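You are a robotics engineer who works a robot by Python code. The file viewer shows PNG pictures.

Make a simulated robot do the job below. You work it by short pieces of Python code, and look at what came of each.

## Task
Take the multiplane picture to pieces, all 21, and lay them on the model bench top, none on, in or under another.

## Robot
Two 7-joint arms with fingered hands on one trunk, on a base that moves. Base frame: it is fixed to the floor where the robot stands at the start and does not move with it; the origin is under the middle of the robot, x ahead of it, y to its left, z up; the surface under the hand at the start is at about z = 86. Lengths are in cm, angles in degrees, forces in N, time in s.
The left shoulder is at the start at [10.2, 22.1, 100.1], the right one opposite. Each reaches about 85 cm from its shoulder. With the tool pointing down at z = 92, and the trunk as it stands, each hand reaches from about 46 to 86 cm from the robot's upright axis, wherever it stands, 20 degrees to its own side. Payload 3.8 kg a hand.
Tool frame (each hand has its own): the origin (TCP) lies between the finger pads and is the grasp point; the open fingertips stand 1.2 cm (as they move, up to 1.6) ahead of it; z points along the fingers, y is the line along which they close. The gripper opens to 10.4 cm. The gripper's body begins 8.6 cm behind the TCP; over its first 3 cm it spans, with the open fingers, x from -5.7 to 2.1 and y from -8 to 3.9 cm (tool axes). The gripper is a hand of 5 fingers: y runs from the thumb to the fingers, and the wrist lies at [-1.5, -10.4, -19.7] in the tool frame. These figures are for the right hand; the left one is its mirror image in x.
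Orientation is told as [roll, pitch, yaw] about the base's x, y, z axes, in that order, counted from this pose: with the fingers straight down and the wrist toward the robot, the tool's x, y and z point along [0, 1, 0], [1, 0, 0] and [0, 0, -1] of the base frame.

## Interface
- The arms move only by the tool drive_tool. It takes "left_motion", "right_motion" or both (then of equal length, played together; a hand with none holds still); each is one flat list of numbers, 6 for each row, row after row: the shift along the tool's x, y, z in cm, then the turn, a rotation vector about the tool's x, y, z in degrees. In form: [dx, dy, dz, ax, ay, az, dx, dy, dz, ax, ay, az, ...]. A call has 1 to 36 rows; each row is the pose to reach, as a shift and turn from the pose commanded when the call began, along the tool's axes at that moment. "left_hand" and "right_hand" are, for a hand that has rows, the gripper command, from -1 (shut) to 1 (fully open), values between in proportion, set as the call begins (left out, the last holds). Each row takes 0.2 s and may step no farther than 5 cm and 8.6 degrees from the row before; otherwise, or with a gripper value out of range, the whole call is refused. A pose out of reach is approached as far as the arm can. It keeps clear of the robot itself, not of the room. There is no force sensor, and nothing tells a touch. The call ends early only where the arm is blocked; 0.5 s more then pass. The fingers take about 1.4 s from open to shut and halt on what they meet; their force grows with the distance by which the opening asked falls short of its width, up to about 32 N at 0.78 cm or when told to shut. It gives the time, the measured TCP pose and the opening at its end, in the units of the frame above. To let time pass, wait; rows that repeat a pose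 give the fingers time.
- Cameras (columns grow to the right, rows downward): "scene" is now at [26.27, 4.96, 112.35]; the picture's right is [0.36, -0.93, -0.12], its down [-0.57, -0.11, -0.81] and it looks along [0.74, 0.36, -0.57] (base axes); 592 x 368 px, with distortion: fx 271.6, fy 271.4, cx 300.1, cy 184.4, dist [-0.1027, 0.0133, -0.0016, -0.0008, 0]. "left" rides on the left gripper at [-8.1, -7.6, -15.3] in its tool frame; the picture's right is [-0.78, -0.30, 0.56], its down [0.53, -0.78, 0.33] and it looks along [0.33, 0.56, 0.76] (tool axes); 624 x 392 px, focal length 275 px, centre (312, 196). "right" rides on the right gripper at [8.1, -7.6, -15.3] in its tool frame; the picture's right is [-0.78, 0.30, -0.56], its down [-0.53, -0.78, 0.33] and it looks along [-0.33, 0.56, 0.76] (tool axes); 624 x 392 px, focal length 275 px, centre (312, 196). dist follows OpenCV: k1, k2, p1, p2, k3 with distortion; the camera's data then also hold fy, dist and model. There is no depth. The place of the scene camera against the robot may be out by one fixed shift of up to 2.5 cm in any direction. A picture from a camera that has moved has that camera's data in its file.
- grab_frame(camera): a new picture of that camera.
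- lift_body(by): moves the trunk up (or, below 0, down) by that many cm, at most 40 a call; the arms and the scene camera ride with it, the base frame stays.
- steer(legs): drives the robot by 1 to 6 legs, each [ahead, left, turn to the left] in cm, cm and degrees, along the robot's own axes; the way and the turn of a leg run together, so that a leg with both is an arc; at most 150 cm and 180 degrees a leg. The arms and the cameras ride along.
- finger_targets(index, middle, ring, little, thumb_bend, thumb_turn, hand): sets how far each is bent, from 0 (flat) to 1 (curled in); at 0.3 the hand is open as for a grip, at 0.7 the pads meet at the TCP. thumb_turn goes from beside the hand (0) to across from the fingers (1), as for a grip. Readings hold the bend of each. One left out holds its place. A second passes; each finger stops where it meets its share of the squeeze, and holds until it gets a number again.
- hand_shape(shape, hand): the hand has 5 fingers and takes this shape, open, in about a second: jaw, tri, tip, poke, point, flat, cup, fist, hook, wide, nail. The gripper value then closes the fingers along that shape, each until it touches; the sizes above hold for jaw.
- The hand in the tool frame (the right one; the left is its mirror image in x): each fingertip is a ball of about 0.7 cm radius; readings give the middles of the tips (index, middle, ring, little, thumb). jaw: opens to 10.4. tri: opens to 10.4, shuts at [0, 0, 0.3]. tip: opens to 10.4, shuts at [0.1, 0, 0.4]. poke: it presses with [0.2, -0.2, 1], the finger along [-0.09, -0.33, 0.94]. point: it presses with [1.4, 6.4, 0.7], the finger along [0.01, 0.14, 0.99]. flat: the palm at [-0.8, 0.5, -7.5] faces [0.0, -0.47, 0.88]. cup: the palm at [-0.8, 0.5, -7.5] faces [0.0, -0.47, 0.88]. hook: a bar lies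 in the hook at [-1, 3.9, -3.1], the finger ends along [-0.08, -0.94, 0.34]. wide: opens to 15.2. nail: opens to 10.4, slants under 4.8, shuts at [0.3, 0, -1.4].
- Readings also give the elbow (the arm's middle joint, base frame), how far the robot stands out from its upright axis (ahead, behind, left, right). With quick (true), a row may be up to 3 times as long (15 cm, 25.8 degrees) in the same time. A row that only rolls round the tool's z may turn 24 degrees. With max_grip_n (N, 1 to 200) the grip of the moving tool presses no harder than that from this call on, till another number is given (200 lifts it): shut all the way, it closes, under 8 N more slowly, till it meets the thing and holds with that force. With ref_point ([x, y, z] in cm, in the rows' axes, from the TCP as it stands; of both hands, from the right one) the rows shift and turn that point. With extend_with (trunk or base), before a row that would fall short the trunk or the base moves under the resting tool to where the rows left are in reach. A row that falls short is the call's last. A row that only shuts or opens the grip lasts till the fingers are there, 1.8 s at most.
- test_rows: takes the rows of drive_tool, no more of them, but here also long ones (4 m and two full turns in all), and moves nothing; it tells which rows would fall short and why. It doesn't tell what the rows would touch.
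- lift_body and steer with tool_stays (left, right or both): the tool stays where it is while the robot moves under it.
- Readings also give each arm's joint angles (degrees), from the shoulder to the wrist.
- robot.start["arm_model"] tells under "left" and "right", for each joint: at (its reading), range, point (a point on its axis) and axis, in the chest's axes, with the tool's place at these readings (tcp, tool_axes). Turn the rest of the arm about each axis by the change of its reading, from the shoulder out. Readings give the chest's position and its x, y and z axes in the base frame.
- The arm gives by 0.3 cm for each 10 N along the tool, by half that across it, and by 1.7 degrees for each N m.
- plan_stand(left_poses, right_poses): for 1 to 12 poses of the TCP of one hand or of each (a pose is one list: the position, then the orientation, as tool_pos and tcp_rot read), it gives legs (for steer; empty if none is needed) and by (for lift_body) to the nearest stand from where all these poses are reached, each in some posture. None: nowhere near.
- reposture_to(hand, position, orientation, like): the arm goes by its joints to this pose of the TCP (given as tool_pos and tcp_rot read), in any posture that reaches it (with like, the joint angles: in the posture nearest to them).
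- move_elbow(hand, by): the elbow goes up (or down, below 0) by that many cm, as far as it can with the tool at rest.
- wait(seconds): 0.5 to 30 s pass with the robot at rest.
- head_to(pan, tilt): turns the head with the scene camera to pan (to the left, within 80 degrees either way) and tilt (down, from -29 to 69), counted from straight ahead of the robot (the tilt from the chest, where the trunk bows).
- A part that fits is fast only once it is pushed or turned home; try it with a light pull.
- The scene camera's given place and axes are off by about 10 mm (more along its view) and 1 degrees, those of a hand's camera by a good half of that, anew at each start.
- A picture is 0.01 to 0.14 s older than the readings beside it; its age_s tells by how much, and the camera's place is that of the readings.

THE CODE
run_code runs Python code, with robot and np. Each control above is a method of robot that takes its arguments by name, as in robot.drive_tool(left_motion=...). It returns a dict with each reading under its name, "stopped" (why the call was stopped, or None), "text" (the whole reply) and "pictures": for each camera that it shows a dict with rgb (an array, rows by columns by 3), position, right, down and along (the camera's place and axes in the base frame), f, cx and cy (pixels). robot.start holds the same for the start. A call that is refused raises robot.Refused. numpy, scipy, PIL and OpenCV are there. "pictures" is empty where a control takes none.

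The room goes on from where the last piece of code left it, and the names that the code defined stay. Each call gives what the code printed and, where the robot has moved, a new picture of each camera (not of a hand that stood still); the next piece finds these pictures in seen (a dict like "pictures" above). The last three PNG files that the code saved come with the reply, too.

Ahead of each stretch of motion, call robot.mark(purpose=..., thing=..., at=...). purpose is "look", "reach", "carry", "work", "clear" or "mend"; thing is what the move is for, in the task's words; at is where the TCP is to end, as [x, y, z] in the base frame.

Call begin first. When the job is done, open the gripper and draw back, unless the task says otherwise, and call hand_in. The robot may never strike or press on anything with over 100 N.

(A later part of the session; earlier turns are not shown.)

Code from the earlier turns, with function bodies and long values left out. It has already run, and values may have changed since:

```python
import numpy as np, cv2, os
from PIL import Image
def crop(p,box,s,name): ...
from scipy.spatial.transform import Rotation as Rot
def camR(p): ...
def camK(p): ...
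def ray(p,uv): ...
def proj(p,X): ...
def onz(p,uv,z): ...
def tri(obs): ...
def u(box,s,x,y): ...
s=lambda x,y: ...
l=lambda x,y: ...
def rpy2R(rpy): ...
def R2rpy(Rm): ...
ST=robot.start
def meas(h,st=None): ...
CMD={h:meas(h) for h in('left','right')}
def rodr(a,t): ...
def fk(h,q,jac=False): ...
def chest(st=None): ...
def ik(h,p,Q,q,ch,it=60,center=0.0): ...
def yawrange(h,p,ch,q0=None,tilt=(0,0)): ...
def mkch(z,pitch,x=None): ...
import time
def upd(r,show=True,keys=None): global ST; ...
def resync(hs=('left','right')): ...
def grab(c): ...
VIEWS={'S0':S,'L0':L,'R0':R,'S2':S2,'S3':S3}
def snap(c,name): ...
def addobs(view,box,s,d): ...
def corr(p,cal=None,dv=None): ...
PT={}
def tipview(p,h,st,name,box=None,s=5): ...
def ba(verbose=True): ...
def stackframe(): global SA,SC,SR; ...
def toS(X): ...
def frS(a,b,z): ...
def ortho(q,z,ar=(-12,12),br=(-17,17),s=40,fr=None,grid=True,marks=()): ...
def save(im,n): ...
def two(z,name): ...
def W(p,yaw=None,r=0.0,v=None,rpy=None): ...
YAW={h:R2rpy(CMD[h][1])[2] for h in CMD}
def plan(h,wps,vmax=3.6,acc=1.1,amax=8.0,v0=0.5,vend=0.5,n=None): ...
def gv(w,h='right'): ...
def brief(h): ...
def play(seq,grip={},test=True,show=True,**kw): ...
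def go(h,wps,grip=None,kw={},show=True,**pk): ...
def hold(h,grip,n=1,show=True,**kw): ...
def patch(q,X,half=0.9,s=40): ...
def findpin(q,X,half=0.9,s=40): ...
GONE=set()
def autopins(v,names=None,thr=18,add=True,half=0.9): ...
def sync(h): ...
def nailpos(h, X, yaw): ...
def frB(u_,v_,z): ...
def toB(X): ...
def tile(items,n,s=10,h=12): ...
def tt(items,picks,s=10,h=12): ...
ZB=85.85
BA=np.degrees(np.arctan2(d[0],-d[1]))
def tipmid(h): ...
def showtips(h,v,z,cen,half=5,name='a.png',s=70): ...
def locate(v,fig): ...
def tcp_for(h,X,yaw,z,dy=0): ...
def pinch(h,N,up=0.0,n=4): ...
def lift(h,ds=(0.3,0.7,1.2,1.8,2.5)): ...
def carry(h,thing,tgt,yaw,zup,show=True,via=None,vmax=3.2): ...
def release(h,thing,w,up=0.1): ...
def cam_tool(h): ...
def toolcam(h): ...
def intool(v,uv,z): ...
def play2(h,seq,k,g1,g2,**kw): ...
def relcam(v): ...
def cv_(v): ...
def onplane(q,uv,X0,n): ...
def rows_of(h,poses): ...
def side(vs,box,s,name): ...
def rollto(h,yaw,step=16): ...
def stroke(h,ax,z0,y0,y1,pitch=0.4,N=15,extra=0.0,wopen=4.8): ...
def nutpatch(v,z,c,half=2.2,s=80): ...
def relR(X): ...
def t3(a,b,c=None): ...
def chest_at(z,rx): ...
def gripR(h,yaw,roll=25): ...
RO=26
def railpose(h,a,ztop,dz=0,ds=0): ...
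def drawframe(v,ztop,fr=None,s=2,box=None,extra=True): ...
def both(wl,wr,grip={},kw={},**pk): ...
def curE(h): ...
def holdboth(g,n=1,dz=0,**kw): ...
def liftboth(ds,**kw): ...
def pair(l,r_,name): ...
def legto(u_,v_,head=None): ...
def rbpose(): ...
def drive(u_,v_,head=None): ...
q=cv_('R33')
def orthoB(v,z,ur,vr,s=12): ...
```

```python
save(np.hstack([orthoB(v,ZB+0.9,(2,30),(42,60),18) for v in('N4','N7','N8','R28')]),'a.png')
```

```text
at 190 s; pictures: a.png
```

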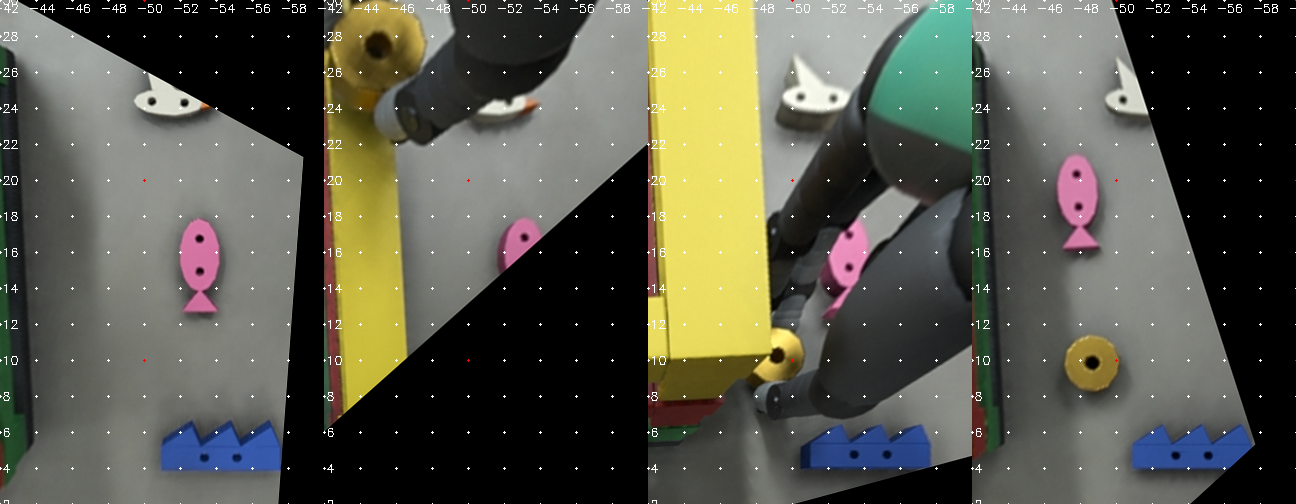

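```python
def frame_now(agrip):
    l,r_=CMD['left'][0],CMD['right'][0];d=l-r_;yaw=np.degrees(np.arctan2(-d[0],d[1]))
    Rz=Rot.from_euler('z',yaw,degrees=True).as_matrix();return (l+r_)/2-Rz@np.array([agrip,0,0]),yaw
def frame_move(agrip,wps,**pk):
    c,yaw=frame_now(agrip)
    CMD['frame']=(c,rpy2R([0,0,yaw]));YAW['frame']=yaw
    tr=plan('frame',wps,**pk);del CMD['frame']
    seq={}
    for h in('left','right'):
        p0=CMD[h][0];e0=curE(h)
        seq[h]=[(p+Rot.from_euler('z',e[2]-yaw,degrees=True).as_matrix()@(p0-c),e0+[0,0,e[2]-yaw]) for p,e in tr]
    return play(seq)
print(frame_now(-1),toB(frame_now(-1)[0]))
tg=frB(37.2,92.3,88.7)
frame_move(-1,[W(tg+[0,0,5],BA,r=4),W(tg,v=1.0)],vmax=2.2,acc=0.6,vend=0.4,v0=0.3)
time.sleep(0.3);snap('left','L9');snap('right','R34');pair('L9','R34','a.png');print(ST['left_elbow'],ST['right_elbow'],ST['left_joint angles'],ST['right_joint angles'])
```

```text
(array([ 73.91, -39.13, 102.88]), np.float64(7.008605131379393)) [24.23 86.42]
left pos [ 85.49 -29.36  88.63] S [ 18.34 -51.04  88.63] rot [0.1, -26.1, -86.9] err [ 0.17  0.   -0.08] open 2.11 t 193.6
   tips [[-0.78, 1.66, 0.4], [0.96, 1.68, 0.29], [2.49, -0.39, -6.47], [3.65, -0.47, -6.96], [-0.02, -1.7, 0.23]] bend [0.63, 0.63, 1.0, 1.0, 0.62, 1.0]
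right pos [ 87.01 -59.26  88.75] S [ 16.48 -80.92  88.75] rot [-0.4, -26.2, 93.8] err [-0.08 -0.04  0.06] open 1.64 t 193.6
   tips [[0.98, 1.52, 0.52], [-0.87, 1.62, 0.3], [-2.55, -0.38, -6.5], [-3.73, -0.62, -6.97], [0.1, -1.81, 0.28]] bend [0.62, 0.64, 1.0, 1.0, 0.62, 1.0]
[53.06, -16.19, 102.84] [56.72, -79.31, 101.04] [76.4, 23.1, -36.6, 33.1, 105.5, -92.8, -89.0] [72.6, 21.4, -33.5, 40.7, 102.3, -89.4, -83.9]
at 194 s; pictures: scene, right, left, a.png
```

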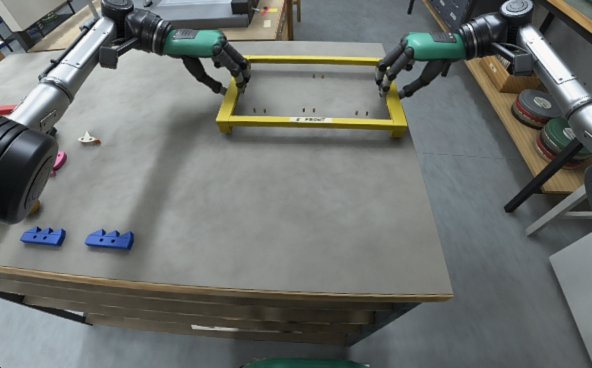

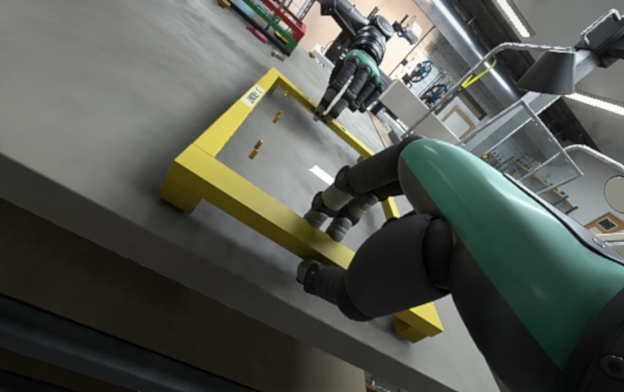

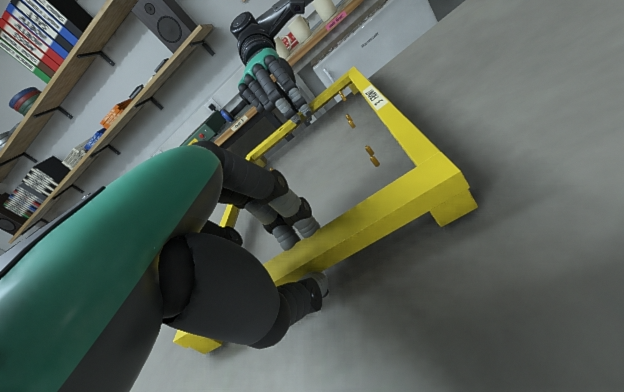

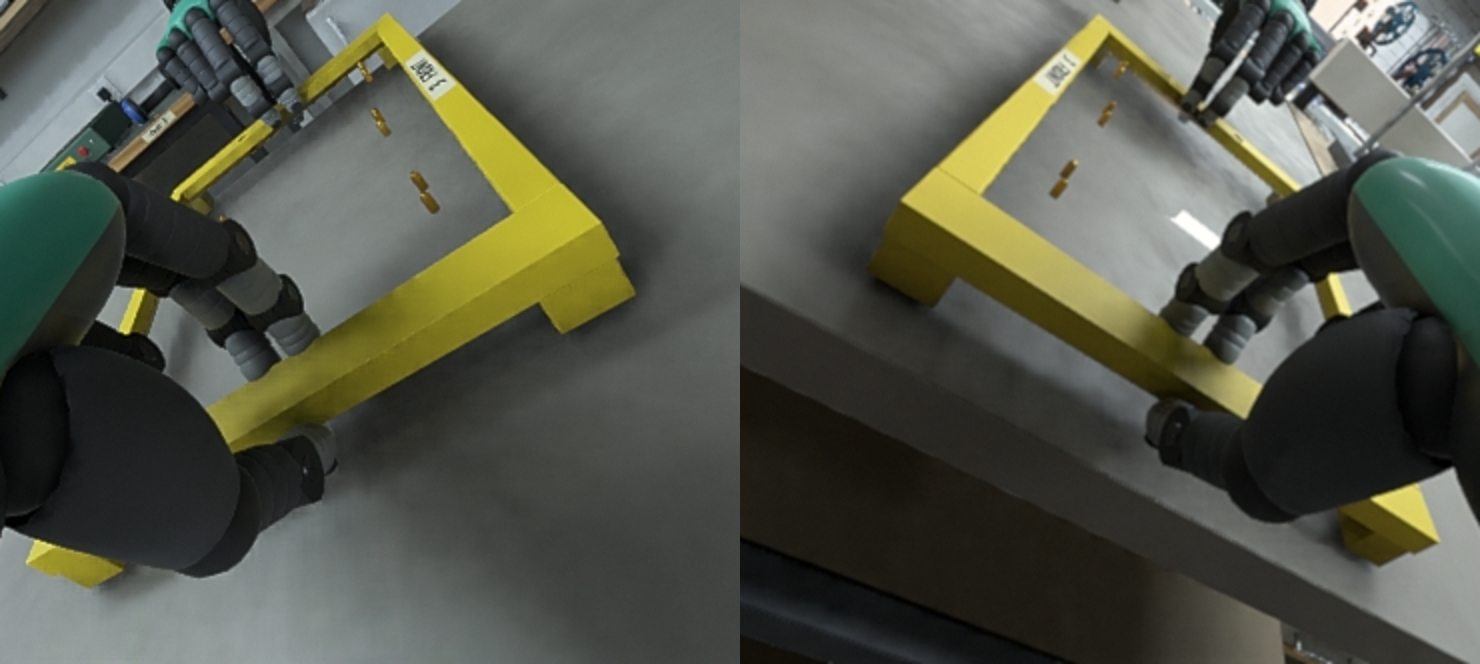

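```python
liftboth((-0.3,-0.55,-0.7))
robot.mark(purpose='clear',thing='yellow frame 3',at=list((CMD['left'][0]+[0,0,16]).round(1)))
holdboth(gv(3.7),n=3,dz=0.25)
assert ST['left_opening']>3.0 and ST['right_opening']>3.0
time.sleep(0.3);snap('left','L10');snap('right','R35');pair('L10','R35','a.png')
```

```text
left pos [ 85.39 -29.35  88.37] S [ 18.24 -51.02  88.37] rot [0.2, -26.3, -87.0] err [0.07 0.01 0.36] open 2.09 t 194.5
   tips [[-0.9, 1.62, 0.32], [0.96, 1.68, 0.29], [2.49, -0.39, -6.47], [3.65, -0.47, -6.96], [-0.02, -1.7, 0.23]] bend [0.63, 0.63, 1.0, 1.0, 0.62, 1.0]
right pos [ 87.14 -59.25  88.4 ] S [ 16.61 -80.92  88.4 ] rot [-0.4, -26.4, 93.7] err [ 0.05 -0.03  0.41] open 1.69 t 194.5
   tips [[0.98, 1.54, 0.53], [-0.87, 1.62, 0.3], [-2.55, -0.38, -6.5], [-3.73, -0.62, -6.97], [0.1, -1.81, 0.28]] bend [0.63, 0.64, 1.0, 1.0, 0.62, 1.0]
left pos [ 85.28 -29.26  88.31] S [ 18.14 -50.92  88.31] rot [0.0, -25.9, -86.8] err [-0.04  0.1   0.05] open 3.62 t 195.5
   tips [[-0.91, 2.45, 0.42], [0.88, 2.47, 0.27], [2.48, -0.47, -6.29], [3.73, -0.75, -6.81], [-0.02, -2.4, 0.21]] bend [0.57, 0.56, 1.0, 1.0, 0.57, 1.0]
right pos [ 87.16 -59.25  88.35] S [ 16.63 -80.93  88.35] rot [-0.4, -25.8, 93.8] err [ 0.07 -0.03  0.11] open 3.4 t 195.5
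   tips [[1.0, 2.47, 0.39], [-0.9, 2.47, 0.42], [-2.47, -0.54, -6.31], [-3.57, -0.7, -6.81], [0.02, -2.47, 0.33]] bend [0.56, 0.56, 1.0, 1.0, 0.57, 1.0]
at 195 s; pictures: scene, right, left, a.png
```

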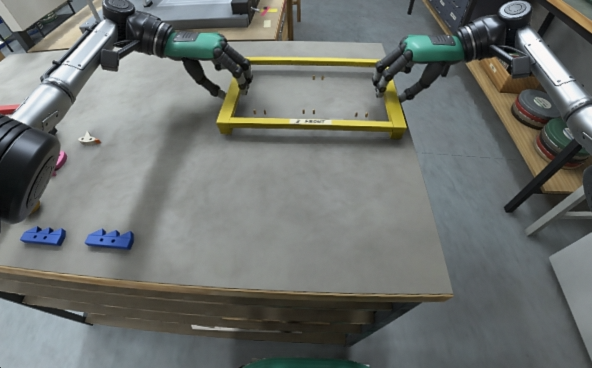

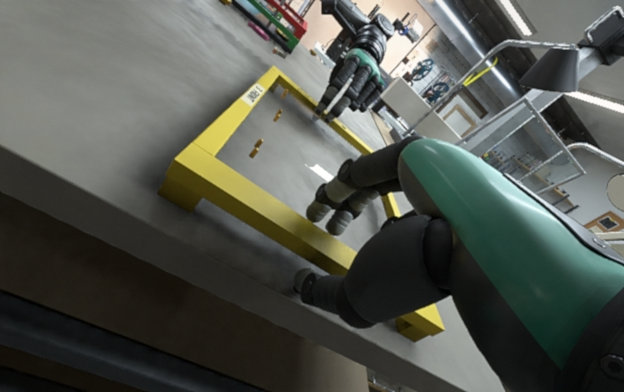

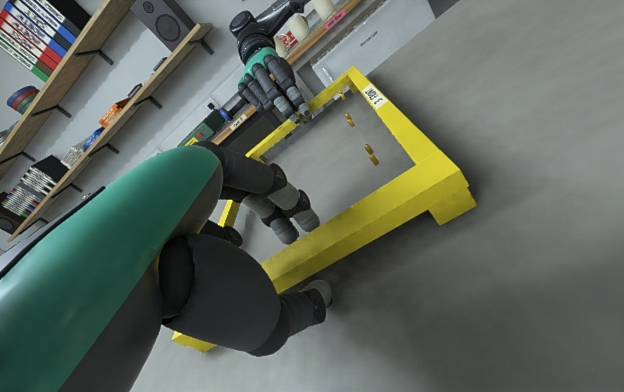

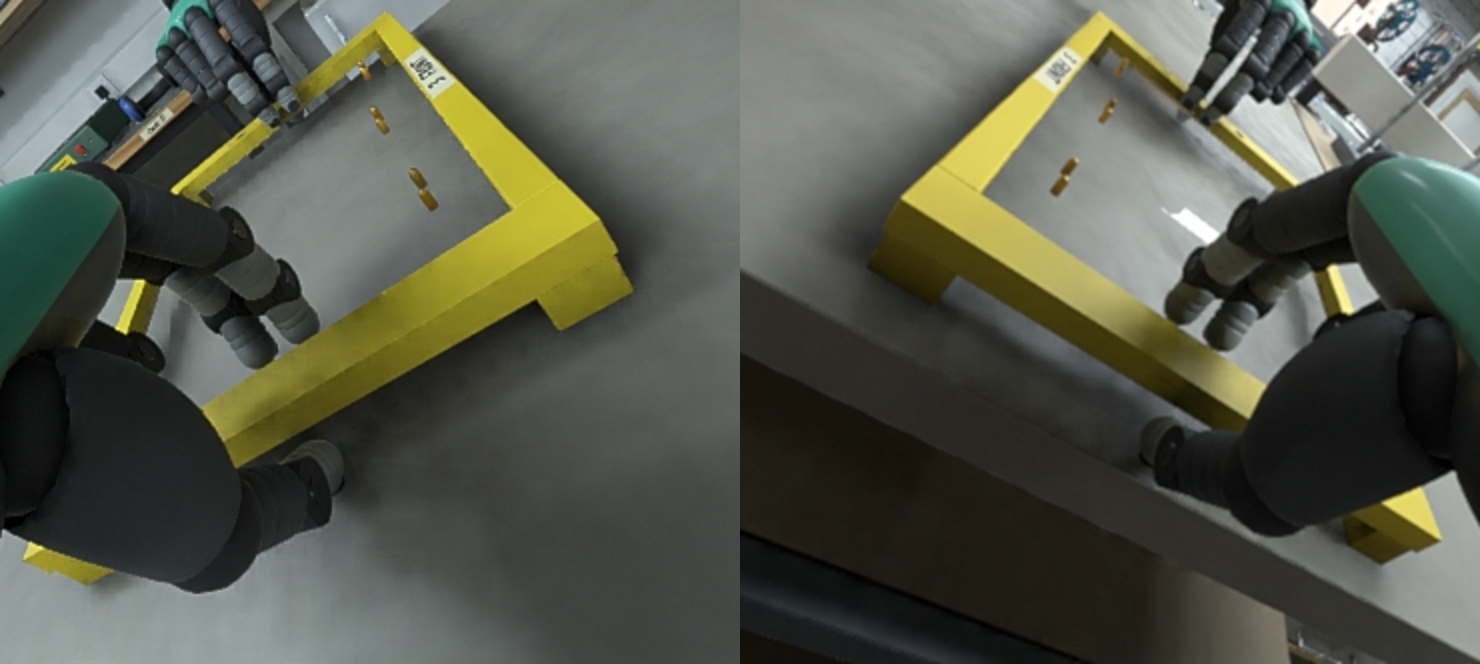

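```python
def relpos(x,y,z):
    t,Rz,_=rbpose();return t+Rz@np.array([x,y,z])
pl=CMD['left'][0].copy();pr=CMD['right'][0].copy()
both([W(pl+[0,0,4],r=1.5),W(relpos(54,19,103),rpy=[0,0,-40],r=6),W(relpos(46,19.5,104),rpy=[0,0,80])],
     [W(pr+[0,0,4],r=1.5),W(relpos(56,-20,102),rpy=[0,0,60],r=6),W(relpos(50,-22,104),rpy=[0,0,0])])
print(ST['left_elbow'],ST['right_elbow'],ST['stands out'])
assert ST['left_elbow'][2]>101
robot.mark(purpose='reach',thing='buoy figure',at=list(frS(-4.15,10.87,93.5).round(1)))
drive(-35.5,34.5)
r=upd(robot.hand_shape(shape='tip',hand='left'),False)
time.sleep(0.3);snap('left','L11');snap('right','R36');snap('scene','S17')
for v in('L11','R36'):
    o=autopins(v,add=False);print({k:(x[2]@SR)[:2].round(2).tolist() for k,x in o.items()})
```

```text
left pos [ 68.09 -27.83 104.06] S [  1.22 -47.56 104.06] rot [-0.1, 0.1, 80.0] err [0.08 0.08 0.06] open 3.67 t 201.1
   tips [[-0.81, 2.46, 0.36], [0.92, 2.62, 0.4], [2.5, -0.76, -5.55], [3.64, -0.76, -6.2], [0.01, -2.71, 0.28]] bend [0.56, 0.55, 0.95, 0.96, 0.56, 1.0]
right pos [ 74.24 -69.21 104.08] S [  2.67 -89.37 104.08] rot [0.0, -0.2, 0.0] err [-0.08 -0.09  0.08] open 3.73 t 201.1
   tips [[0.87, 2.46, 0.39], [-0.91, 2.64, 0.42], [-2.5, -0.71, -5.58], [-3.69, -0.79, -6.15], [-0.05, -2.68, 0.28]] bend [0.56, 0.56, 0.95, 0.96, 0.56, 1.0]
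[47.25, -9.91, 124.52] [48.58, -94.18, 106.75] [56.1, 37.6, 45.5, 53.6]
leg [-8.55, 59.7, 0.2]
robot [10.55, 8.3, 3.6] [-36.21  35.32] stopped None
left pos [ 55.65  30.53 104.09] S [ -4.56  11.83 104.09] rot [-0.1, 0.1, 79.9] err [0. 0. 0.] open 3.67 t 205.0
   tips [[-0.81, 2.46, 0.36], [0.92, 2.62, 0.4], [2.5, -0.76, -5.55], [3.64, -0.76, -6.2], [0.01, -2.71, 0.28]] bend [0.56, 0.55, 0.95, 0.96, 0.56, 1.0]
right pos [ 62.01 -10.8  104.16] S [ -2.9  -29.95 104.16] rot [0.0, -0.2, 0.1] err [0. 0. 0.] open 3.73 t 205.0
   tips [[0.87, 2.46, 0.39], [-0.91, 2.64, 0.42], [-2.5, -0.71, -5.58], [-3.69, -0.79, -6.15], [-0.05, -2.68, 0.28]] bend [0.56, 0.56, 0.95, 0.96, 0.56, 1.0]
L11 10 pins, median offset (stack axes) [-0.05 -0.05] ['steam1', 'buoy1', 'buoy2', 'hill1', 'hill2', 'light1', 'light2', 'cloudL1', 'cloudL2', 'air1']
{'steam1': [-0.05, -0.02], 'buoy1': [-0.03, -0.05], 'buoy2': [-0.03, -0.05], 'hill1': [-0.05, -0.05], 'hill2': [-0.03, -0.05], 'light1': [-0.05, -0.08], 'light2': [-0.05, -0.08], 'cloudL1': [-0.05, -0.07], 'cloudL2': [-0.05, -0.05], 'air1': [-0.05, -0.05]}
R36 4 pins, median offset (stack axes) [ 0.04 -0.05] ['tree1', 'tree2', 'sun2', 'cloudR2']
{'tree1': [0.02, -0.05], 'tree2': [0.03, -0.05], 'sun2': [0.05, -0.05], 'cloudR2': [0.05, -0.07]}
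at 206 s; pictures: scene, right, left
```

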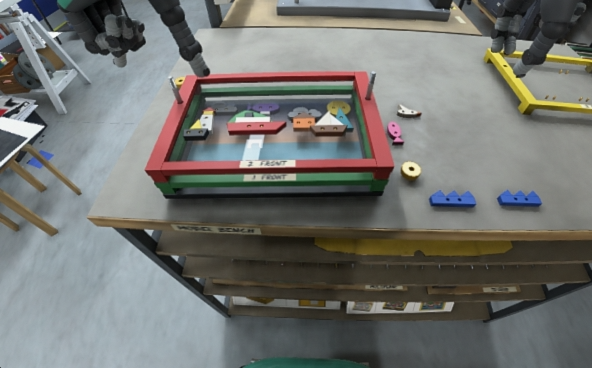

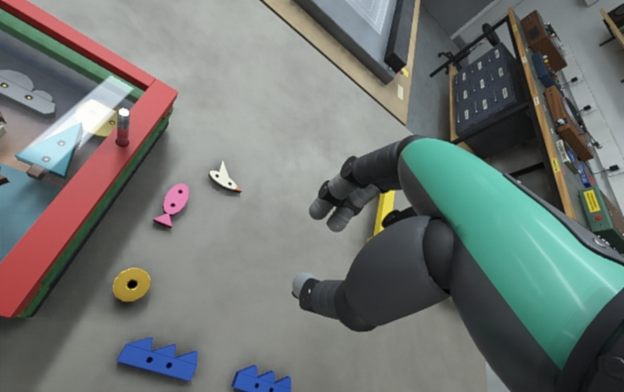

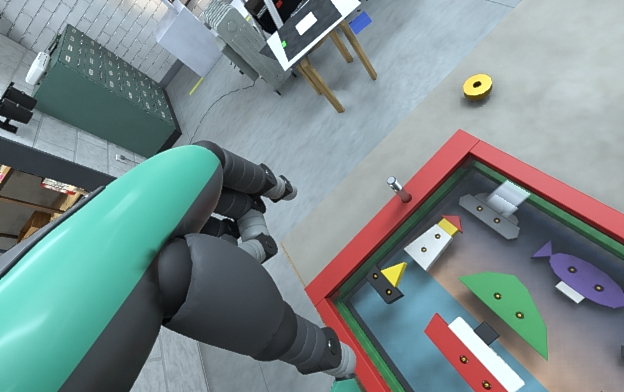

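```python
z2=PT['buoy1'][2];print(z2,[(n,toS(PT[n])) for n in('buoy1','buoy2','steam1','steam2','sail1','sail2')])
save(ortho(cv_('L11'),z2,(-7,2),(-3.5,17),65),'a.png')
save(np.hstack([ortho(cv_('N7'),z2,(-7,2),(-15,-4),65),ortho(cv_('R2'),z2,(-7,2),(-15,-4),65)]),'b.png')
```

```text
93.29210111265806 [('buoy1', array([-4.17, 11.74, 93.29])), ('buoy2', array([-4.17,  9.93, 93.31])), ('steam1', array([-3.15,  3.14, 93.3 ])), ('steam2', array([-3.16,  1.35, 93.31])), ('sail1', array([-3.97, -7.24, 93.31])), ('sail2', array([-3.97, -9.05, 93.3 ]))]
at 206 s; pictures: a.png, b.png
```

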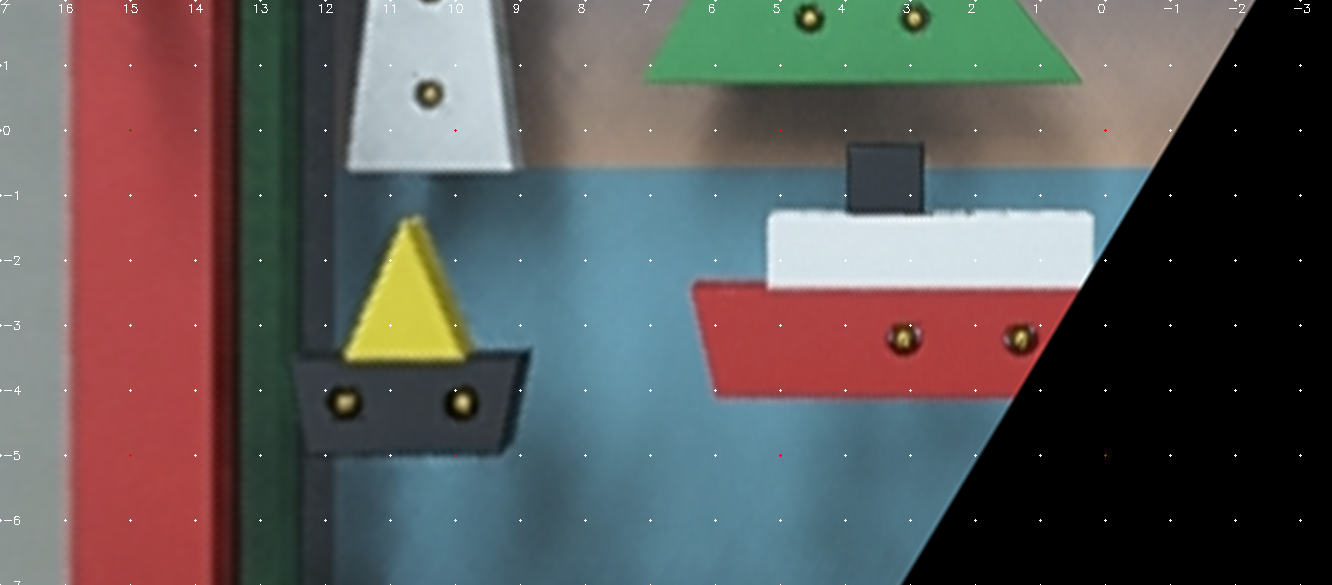

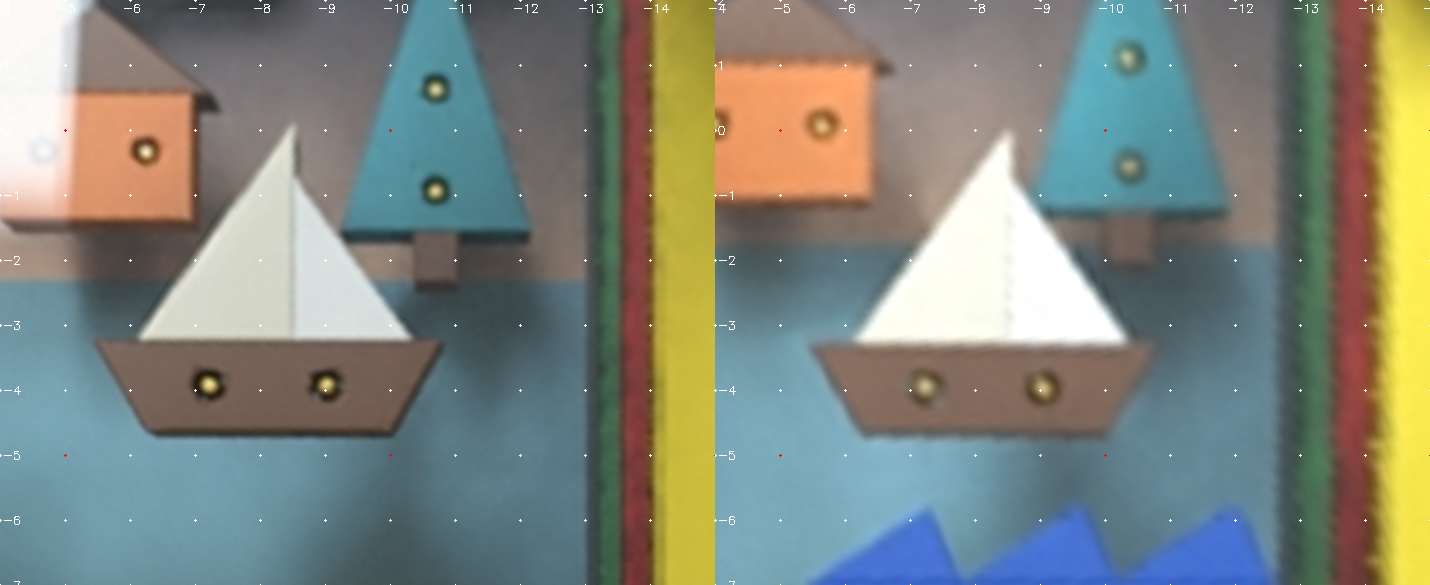

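```python
ZG={2:93.52,1:90.72,0:88.7}   # TCP height at which the fingertip pinch stands on each level
def hover(h,fig,thing,a,b,yaw,w,lv,pre=(),rpy=None,dz=1.8,**pk):
    tg=frS(a,b,ZG[lv]);robot.mark(purpose='reach',thing=thing,at=list(tg.round(1)))
    e=rpy if rpy is not None else [0,0,SA+yaw]
    go(h,list(pre)+[W(tg+[0,0,dz+4],rpy=e,r=3),W(tg+[0,0,dz])],grip=gv(w,h),**pk)
    time.sleep(0.4);v=h[0].upper()+'h_'+fig;snap(h,v);off=locate(v,fig);sync(h)
    return v,off
v,off=hover('left','buoy','buoy figure',-4.12,10.48,90,3.9,2)
print(off@SR if off is not None else None)
tipview(VIEWS[v],'left',ST,'a.png',(250,180,380,330),7)
```

```text
left pos [56.42 29.29 95.36] S [-3.93 10.52 95.36] rot [0.0, 0.0, 96.4] err [0.18 0.06 0.04] open 3.87 t 207.4
   tips ([-0.05, 2.57, 0.38], [0.04, -2.68, 0.32]) bend [0.55, 0.93, 0.95, 0.96, 0.55, 1.0]
buoy pin offsets [array([0.12, 0.  ]), array([0.13, 0.02])]
[0.12 0.01 0.  ]
at 207 s; pictures: scene, left, a.png
```

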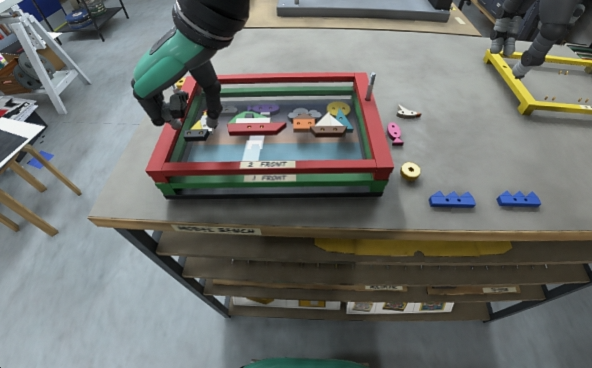

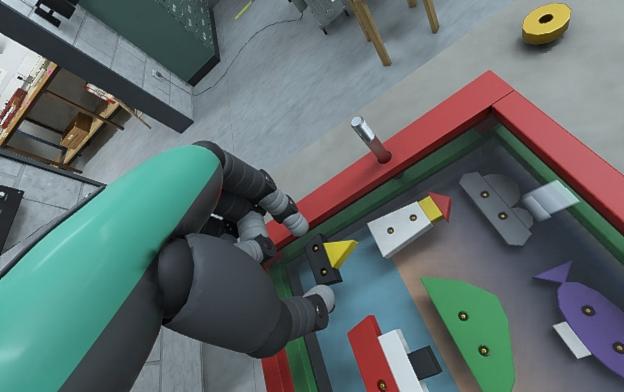

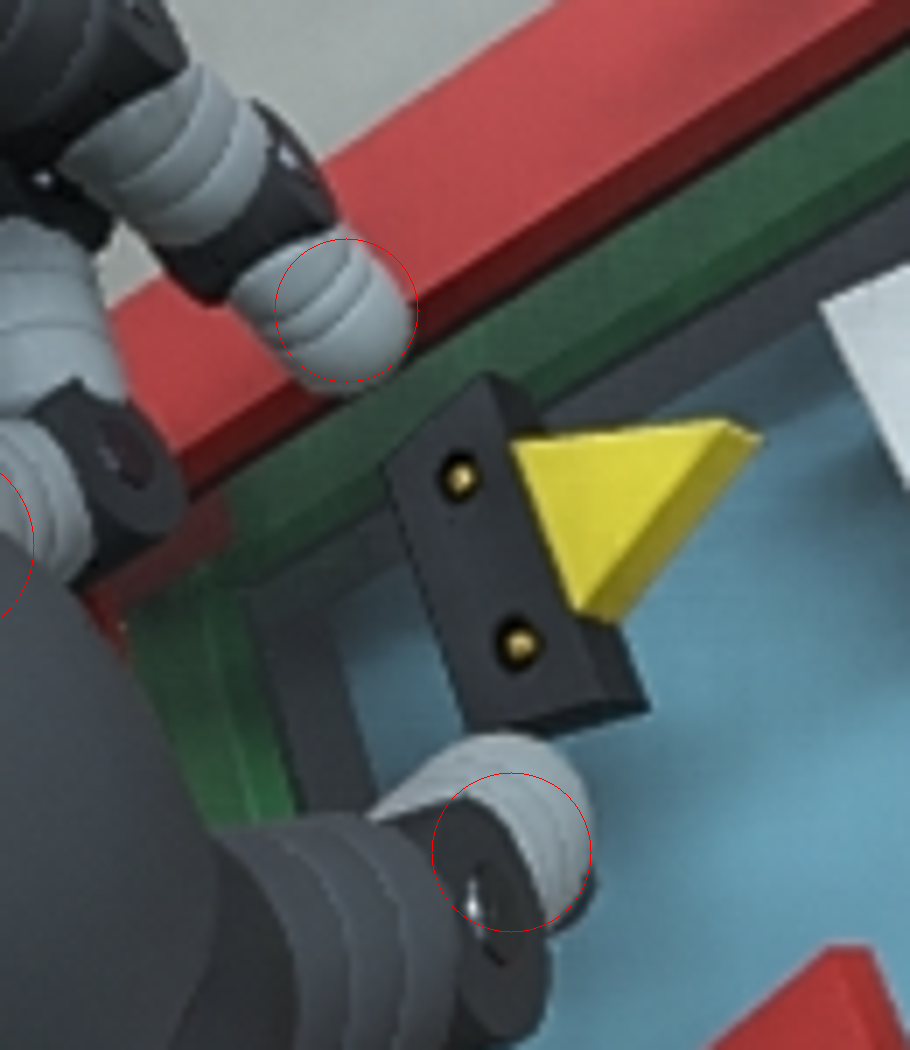

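```python
TL=toolcam('left')
o,d=ray(TL,u((250,180),7,351,334));itip=o+d*(0.42-o[2])/d[2];print('index',itip)
o,d=ray(TL,u((250,180),7,515,815));print('thumb',o+d*(0.32-o[2])/d[2])
for nm,uv,z in [('hull outer back',(491,371),93.27),('hull outer front',(384,466),93.27),('inner back',(603,677),93.27),('rail',(500,272),93.23),('rail',(170,462),93.23)]:
    print(nm,intool(v,u((250,180),7,*uv),z))
```

```text
index [-0.09  2.34  0.42]
thumb [-0.19 -2.47  0.32]
hull outer back [-0.59  2.09  2.09]
hull outer front [0.93 1.81 2.09]
inner back [-0.57 -1.22  2.09]
rail [-1.06  3.04  2.13]
rail [3.53 3.28 2.13]
at 207 s; pictures: none, as the robot has not moved
```

```python
p=CMD['left'][0]+CMD['left'][1]@np.array([0.12,0.12,0])
go('left',[W([p[0],p[1],94.5],r=0.3),W([p[0],p[1],93.38],v=0.4)],vend=0.25,v0=0.3)
time.sleep(0.3);crop(snap('left','L12'),(250,180,380,330),6,'a.png');crop(snap('scene','S18'),(140,70,250,170),8,'b.png')
```

```text
left pos [56.22 29.33 93.67] S [-4.13 10.58 93.67] rot [-0.2, 0.0, 96.3] err [-0.07 -0.07  0.29] open 3.88 t 208.6
   tips ([0.0, 2.46, 0.44], [0.04, -2.68, 0.32]) bend [0.56, 0.93, 0.95, 0.96, 0.55, 1.0]
at 209 s; pictures: scene, left, a.png, b.png
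```

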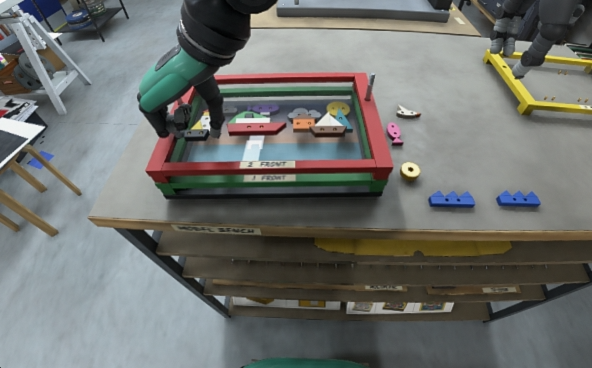

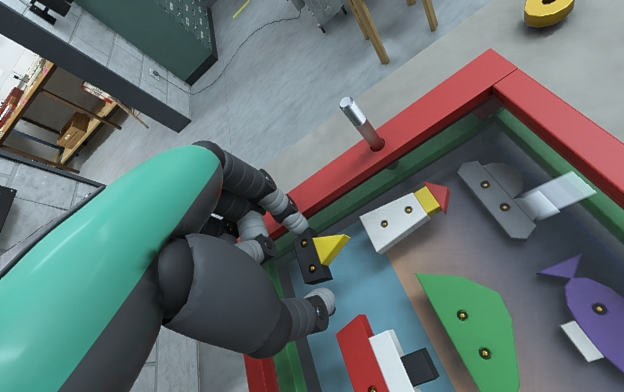

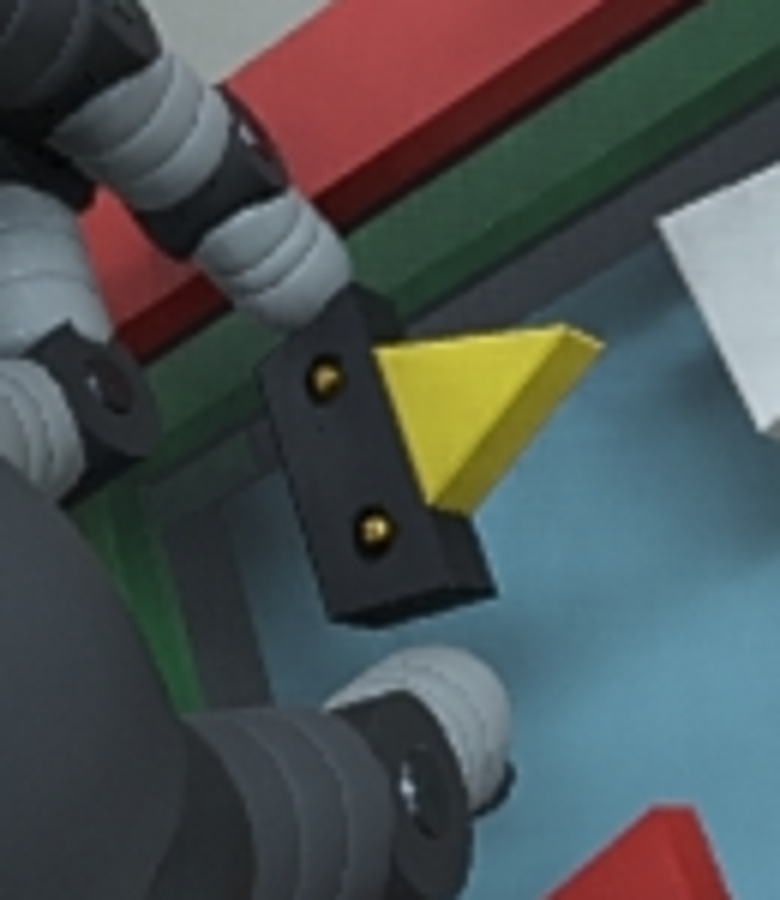

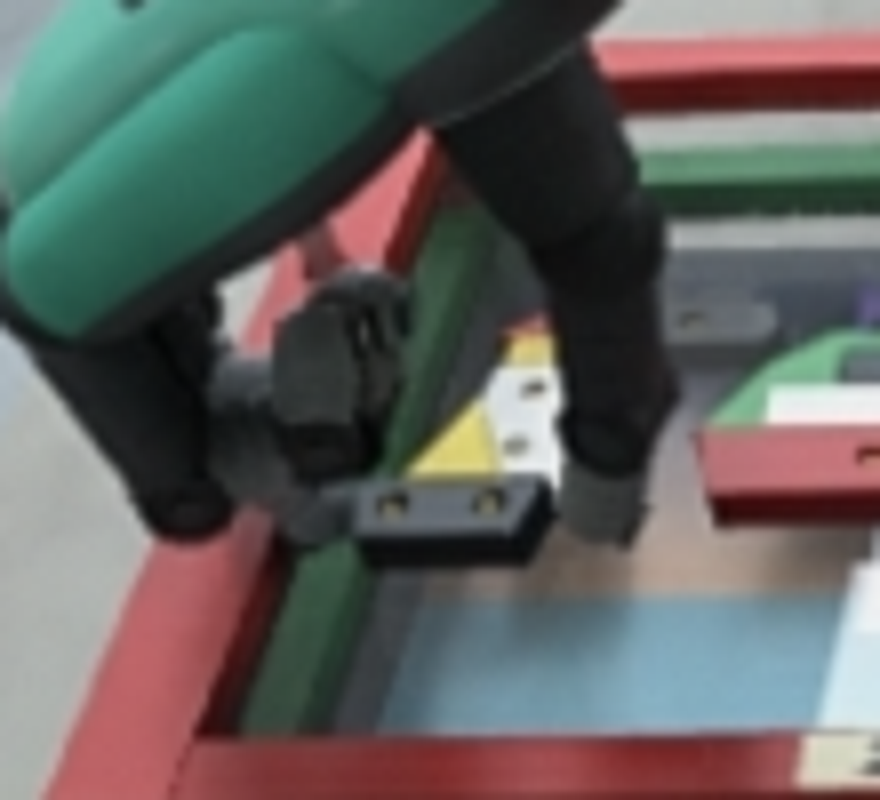

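```python
def take(h,thing,wmin,shift=0.0,N=6,up=0.1):
    robot.mark(purpose='work',thing=thing,at=list((CMD[h][0]+[0,0,2.1]).round(1)))
    p=CMD[h][0]+CMD[h][1]@np.array([0,shift,0])+[0,0,up]
    play({h:[(p,curE(h))]*4},{h:-1},test=False,max_grip_n=N)
    assert ST[h+'_opening']>wmin,'nothing pinched'
    lift(h,(0.3,0.7,1.3,2.0))
    time.sleep(0.2);v='hold_'+thing;snap(h,v)
    box=(250,180,380,330) if h=='left' else (244,170,374,320)
    crop(VIEWS[v],box,6,'a.png')
take('left','buoy figure',2.4,shift=0.12)
```

```text
left pos [56.1  29.39 93.61] S [-4.24 10.65 93.61] rot [-0.1, 0.1, 96.3] err [-0.17 -0.13  0.13] open 3.2 t 209.9
   tips ([-0.15, 2.19, 0.3], [0.01, -2.21, 0.34]) bend [0.58, 0.95, 0.98, 0.99, 0.59, 1.0]
left pos [56.22 29.52 95.46] S [-4.1  10.77 95.46] rot [-0.1, 0.0, 96.4] err [-0.05  0.   -0.02] open 2.97 t 211.1
   tips ([0.09, 2.31, 0.48], [0.01, -2.21, 0.34]) bend [0.57, 0.98, 0.99, 1.0, 0.6, 1.0]
at 211 s; pictures: scene, left, a.png
```

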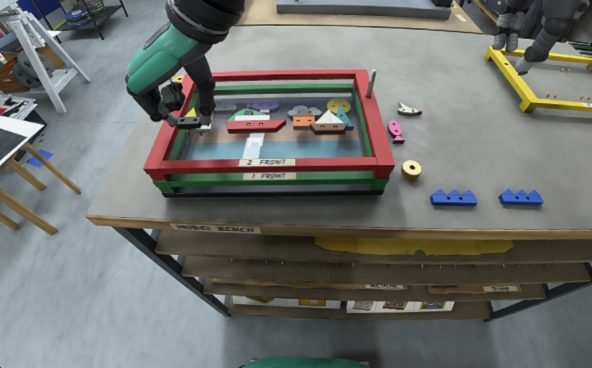

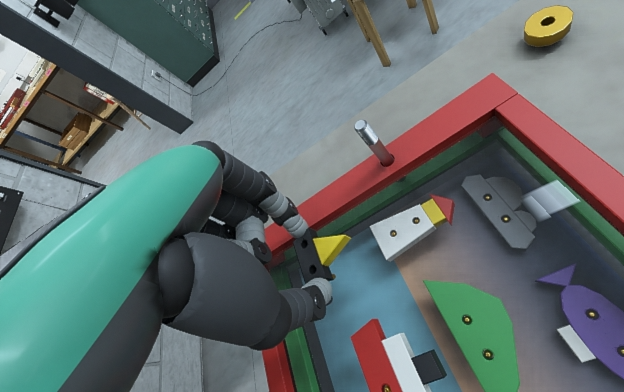

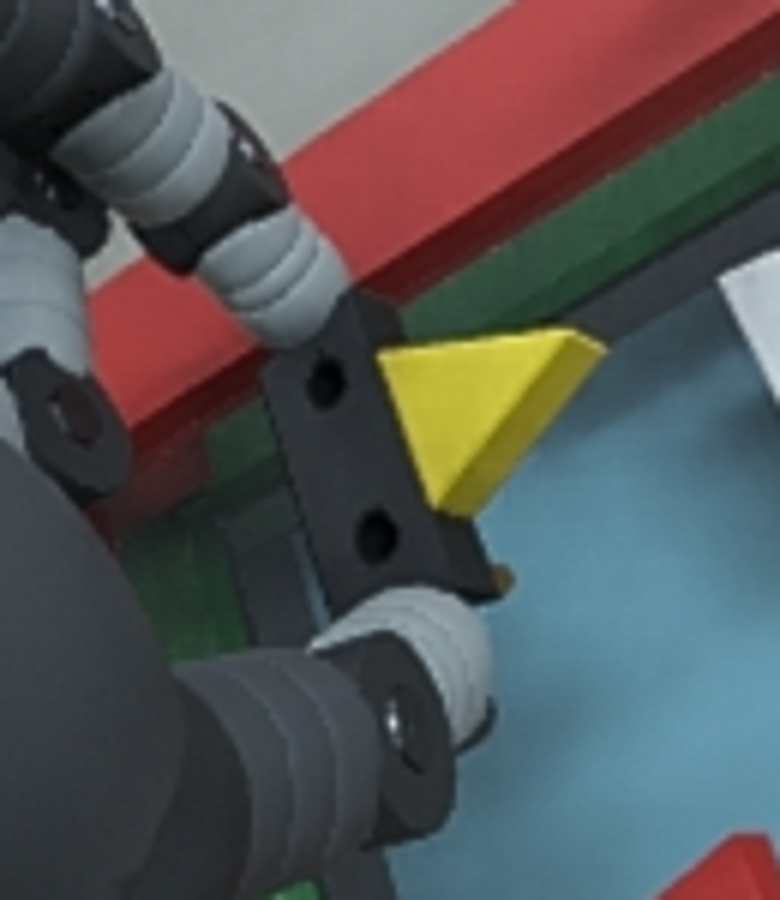

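```python
GONE.add('buoy')
def put(h,thing,uv,yaw,wrel,z=87.15,zup=101,rpy=None,via=None,box=None,wmin=1.0):
    assert ST[h+'_opening']>wmin
    sync(h);tgt=frB(uv[0],uv[1],z);robot.mark(purpose='carry',thing=thing,at=list(tgt.round(1)))
    p=CMD[h][0].copy();e=rpy if rpy is not None else [0,0,BA+yaw];w0=ST[h+'_opening']
    go(h,[W([p[0],p[1],zup],r=2.5)]+(via or [])+[W([tgt[0],tgt[1],zup],rpy=e,r=4),W(tgt+[0,0,1.5],r=0.4),W(tgt,v=0.5)],vend=0.25,vmax=3.0)
    assert ST[h+'_opening']>w0-0.6,'lost'
    release(h,thing,wrel,up=0.08)
    assert ST[h+'_opening']>wrel-0.6,'not open'
    time.sleep(0.2);v='put_'+thing;snap(h,v)
    crop(VIEWS[v],(240,170,390,340) if h=='left' else (234,160,384,330),5,'b.png')
put('left','buoy figure',(4.8,4.8),0,4.8)
```

```text
left pos [49.7  41.09 87.2 ] S [-9.28 23.   87.2 ] rot [0.1, -0.2, 3.6] err [ 0.02 -0.1   0.05] open 2.87 t 215.8
   tips ([0.05, 2.22, 0.41], [0.16, -2.22, 0.36]) bend [0.57, 0.98, 0.99, 1.0, 0.59, 1.0]
left pos [49.73 41.1  87.19] S [-9.25 23.   87.19] rot [0.1, 0.1, 3.5] err [ 0.05 -0.09 -0.04] open 4.22 t 217.7
   tips ([0.05, 2.76, 0.41], [0.04, -2.49, 0.19]) bend [0.54, 0.95, 0.97, 0.98, 0.56, 1.0]
at 218 s; pictures: scene, left, b.png
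```

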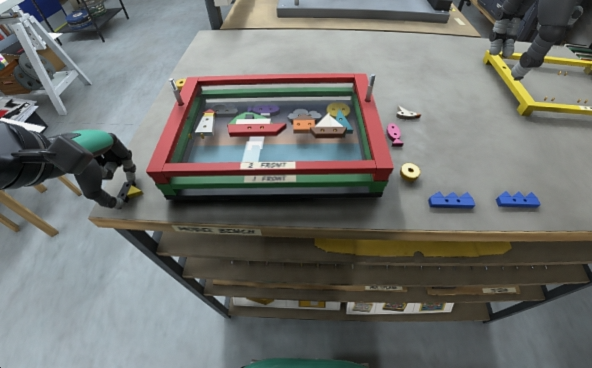

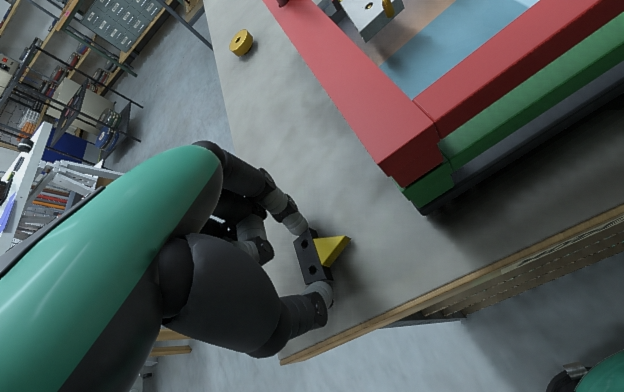

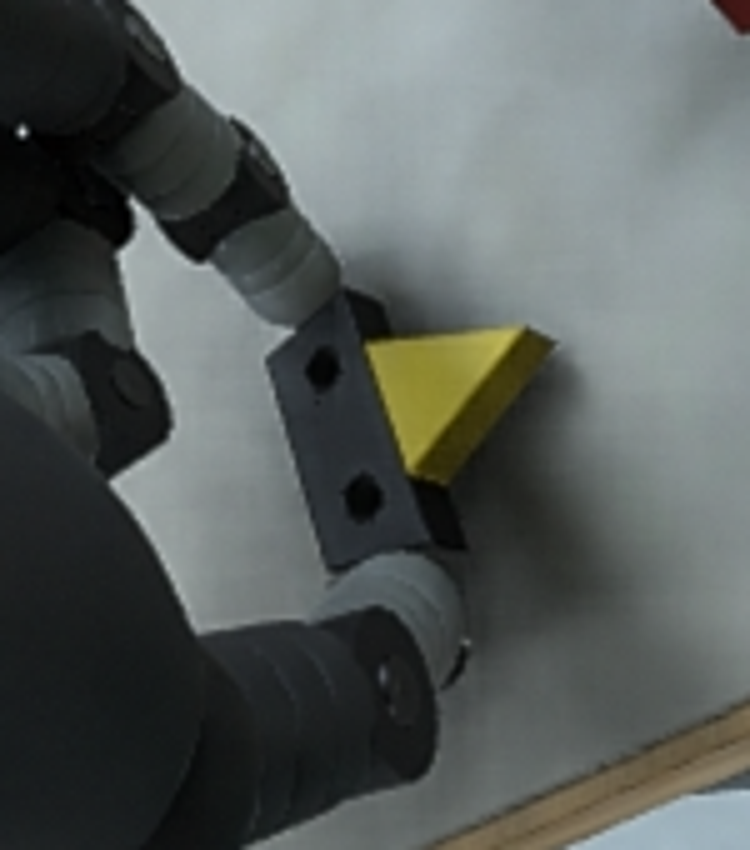

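```python
def rise(h,w=None,dz=3.0):
    p=CMD[h][0].copy();e=curE(h)
    play({h:[(p+[0,0,d],e) for d in(0.3,0.8,1.7,dz)]},{} if w is None else {h:gv(w,h)},test=False,max_grip_n=200)
rise('left',5.2)
crop(snap('left','L13'),(240,170,390,340),5,'b.png')
assert ST['left_opening']>4.3
r=upd(robot.hand_shape(shape='tip',hand='right'),False)
tg=frS(-2.66,2.02,ZG[2]);robot.mark(purpose='reach',thing='steamer figure',at=list(tg.round(1)))
pl=CMD['left'][0].copy()
both([W([pl[0],pl[1],101],r=5),W(frS(-3.4,22,104),rpy=[0,-RO,SA-90])],[W(tg+[0,0,8],SA-7,r=4),W(tg+[0,0,1.8])],grip={'right':gv(4.0)})
time.sleep(0.4);v='Rh_steam';snap('right',v);off=locate(v,'steam');sync('right');print(off@SR)
tipview(VIEWS[v],'right',ST,'a.png',(230,170,380,330),6)
```

```text
left pos [49.51 41.11 90.21] S [-9.47 23.04 90.21] rot [0.2, 0.1, 3.5] err [-0.17 -0.08 -0.02] open 5.22 t 219.4
   tips ([-0.01, 3.37, 0.4], [-0.05, -3.45, 0.37]) bend [0.49, 0.93, 0.95, 0.96, 0.51, 1.0]
left pos [ 55.58  40.69 103.96] S [ -3.48  21.94 103.96] rot [-0.2, -26.2, -83.3] err [-0.07 -0.07 -0.04] open 5.22 t 224.2
   tips ([-0.01, 3.37, 0.4], [-0.05, -3.45, 0.37]) bend [0.49, 0.93, 0.95, 0.96, 0.51, 1.0]
right pos [58.61 21.06 95.17] S [-2.68  2.09 95.17] rot [0.0, 0.0, -0.4] err [-0.03  0.07 -0.15] open 3.87 t 224.2
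   tips ([0.03, 2.66, 0.41], [0.11, -2.73, 0.31]) bend [0.54, 0.93, 0.95, 0.96, 0.55, 1.0]
steam pin offsets [array([0., 0.]), array([0., 0.])]
[0. 0. 0.]
at 224 s; pictures: scene, right, left, b.png, a.png
```

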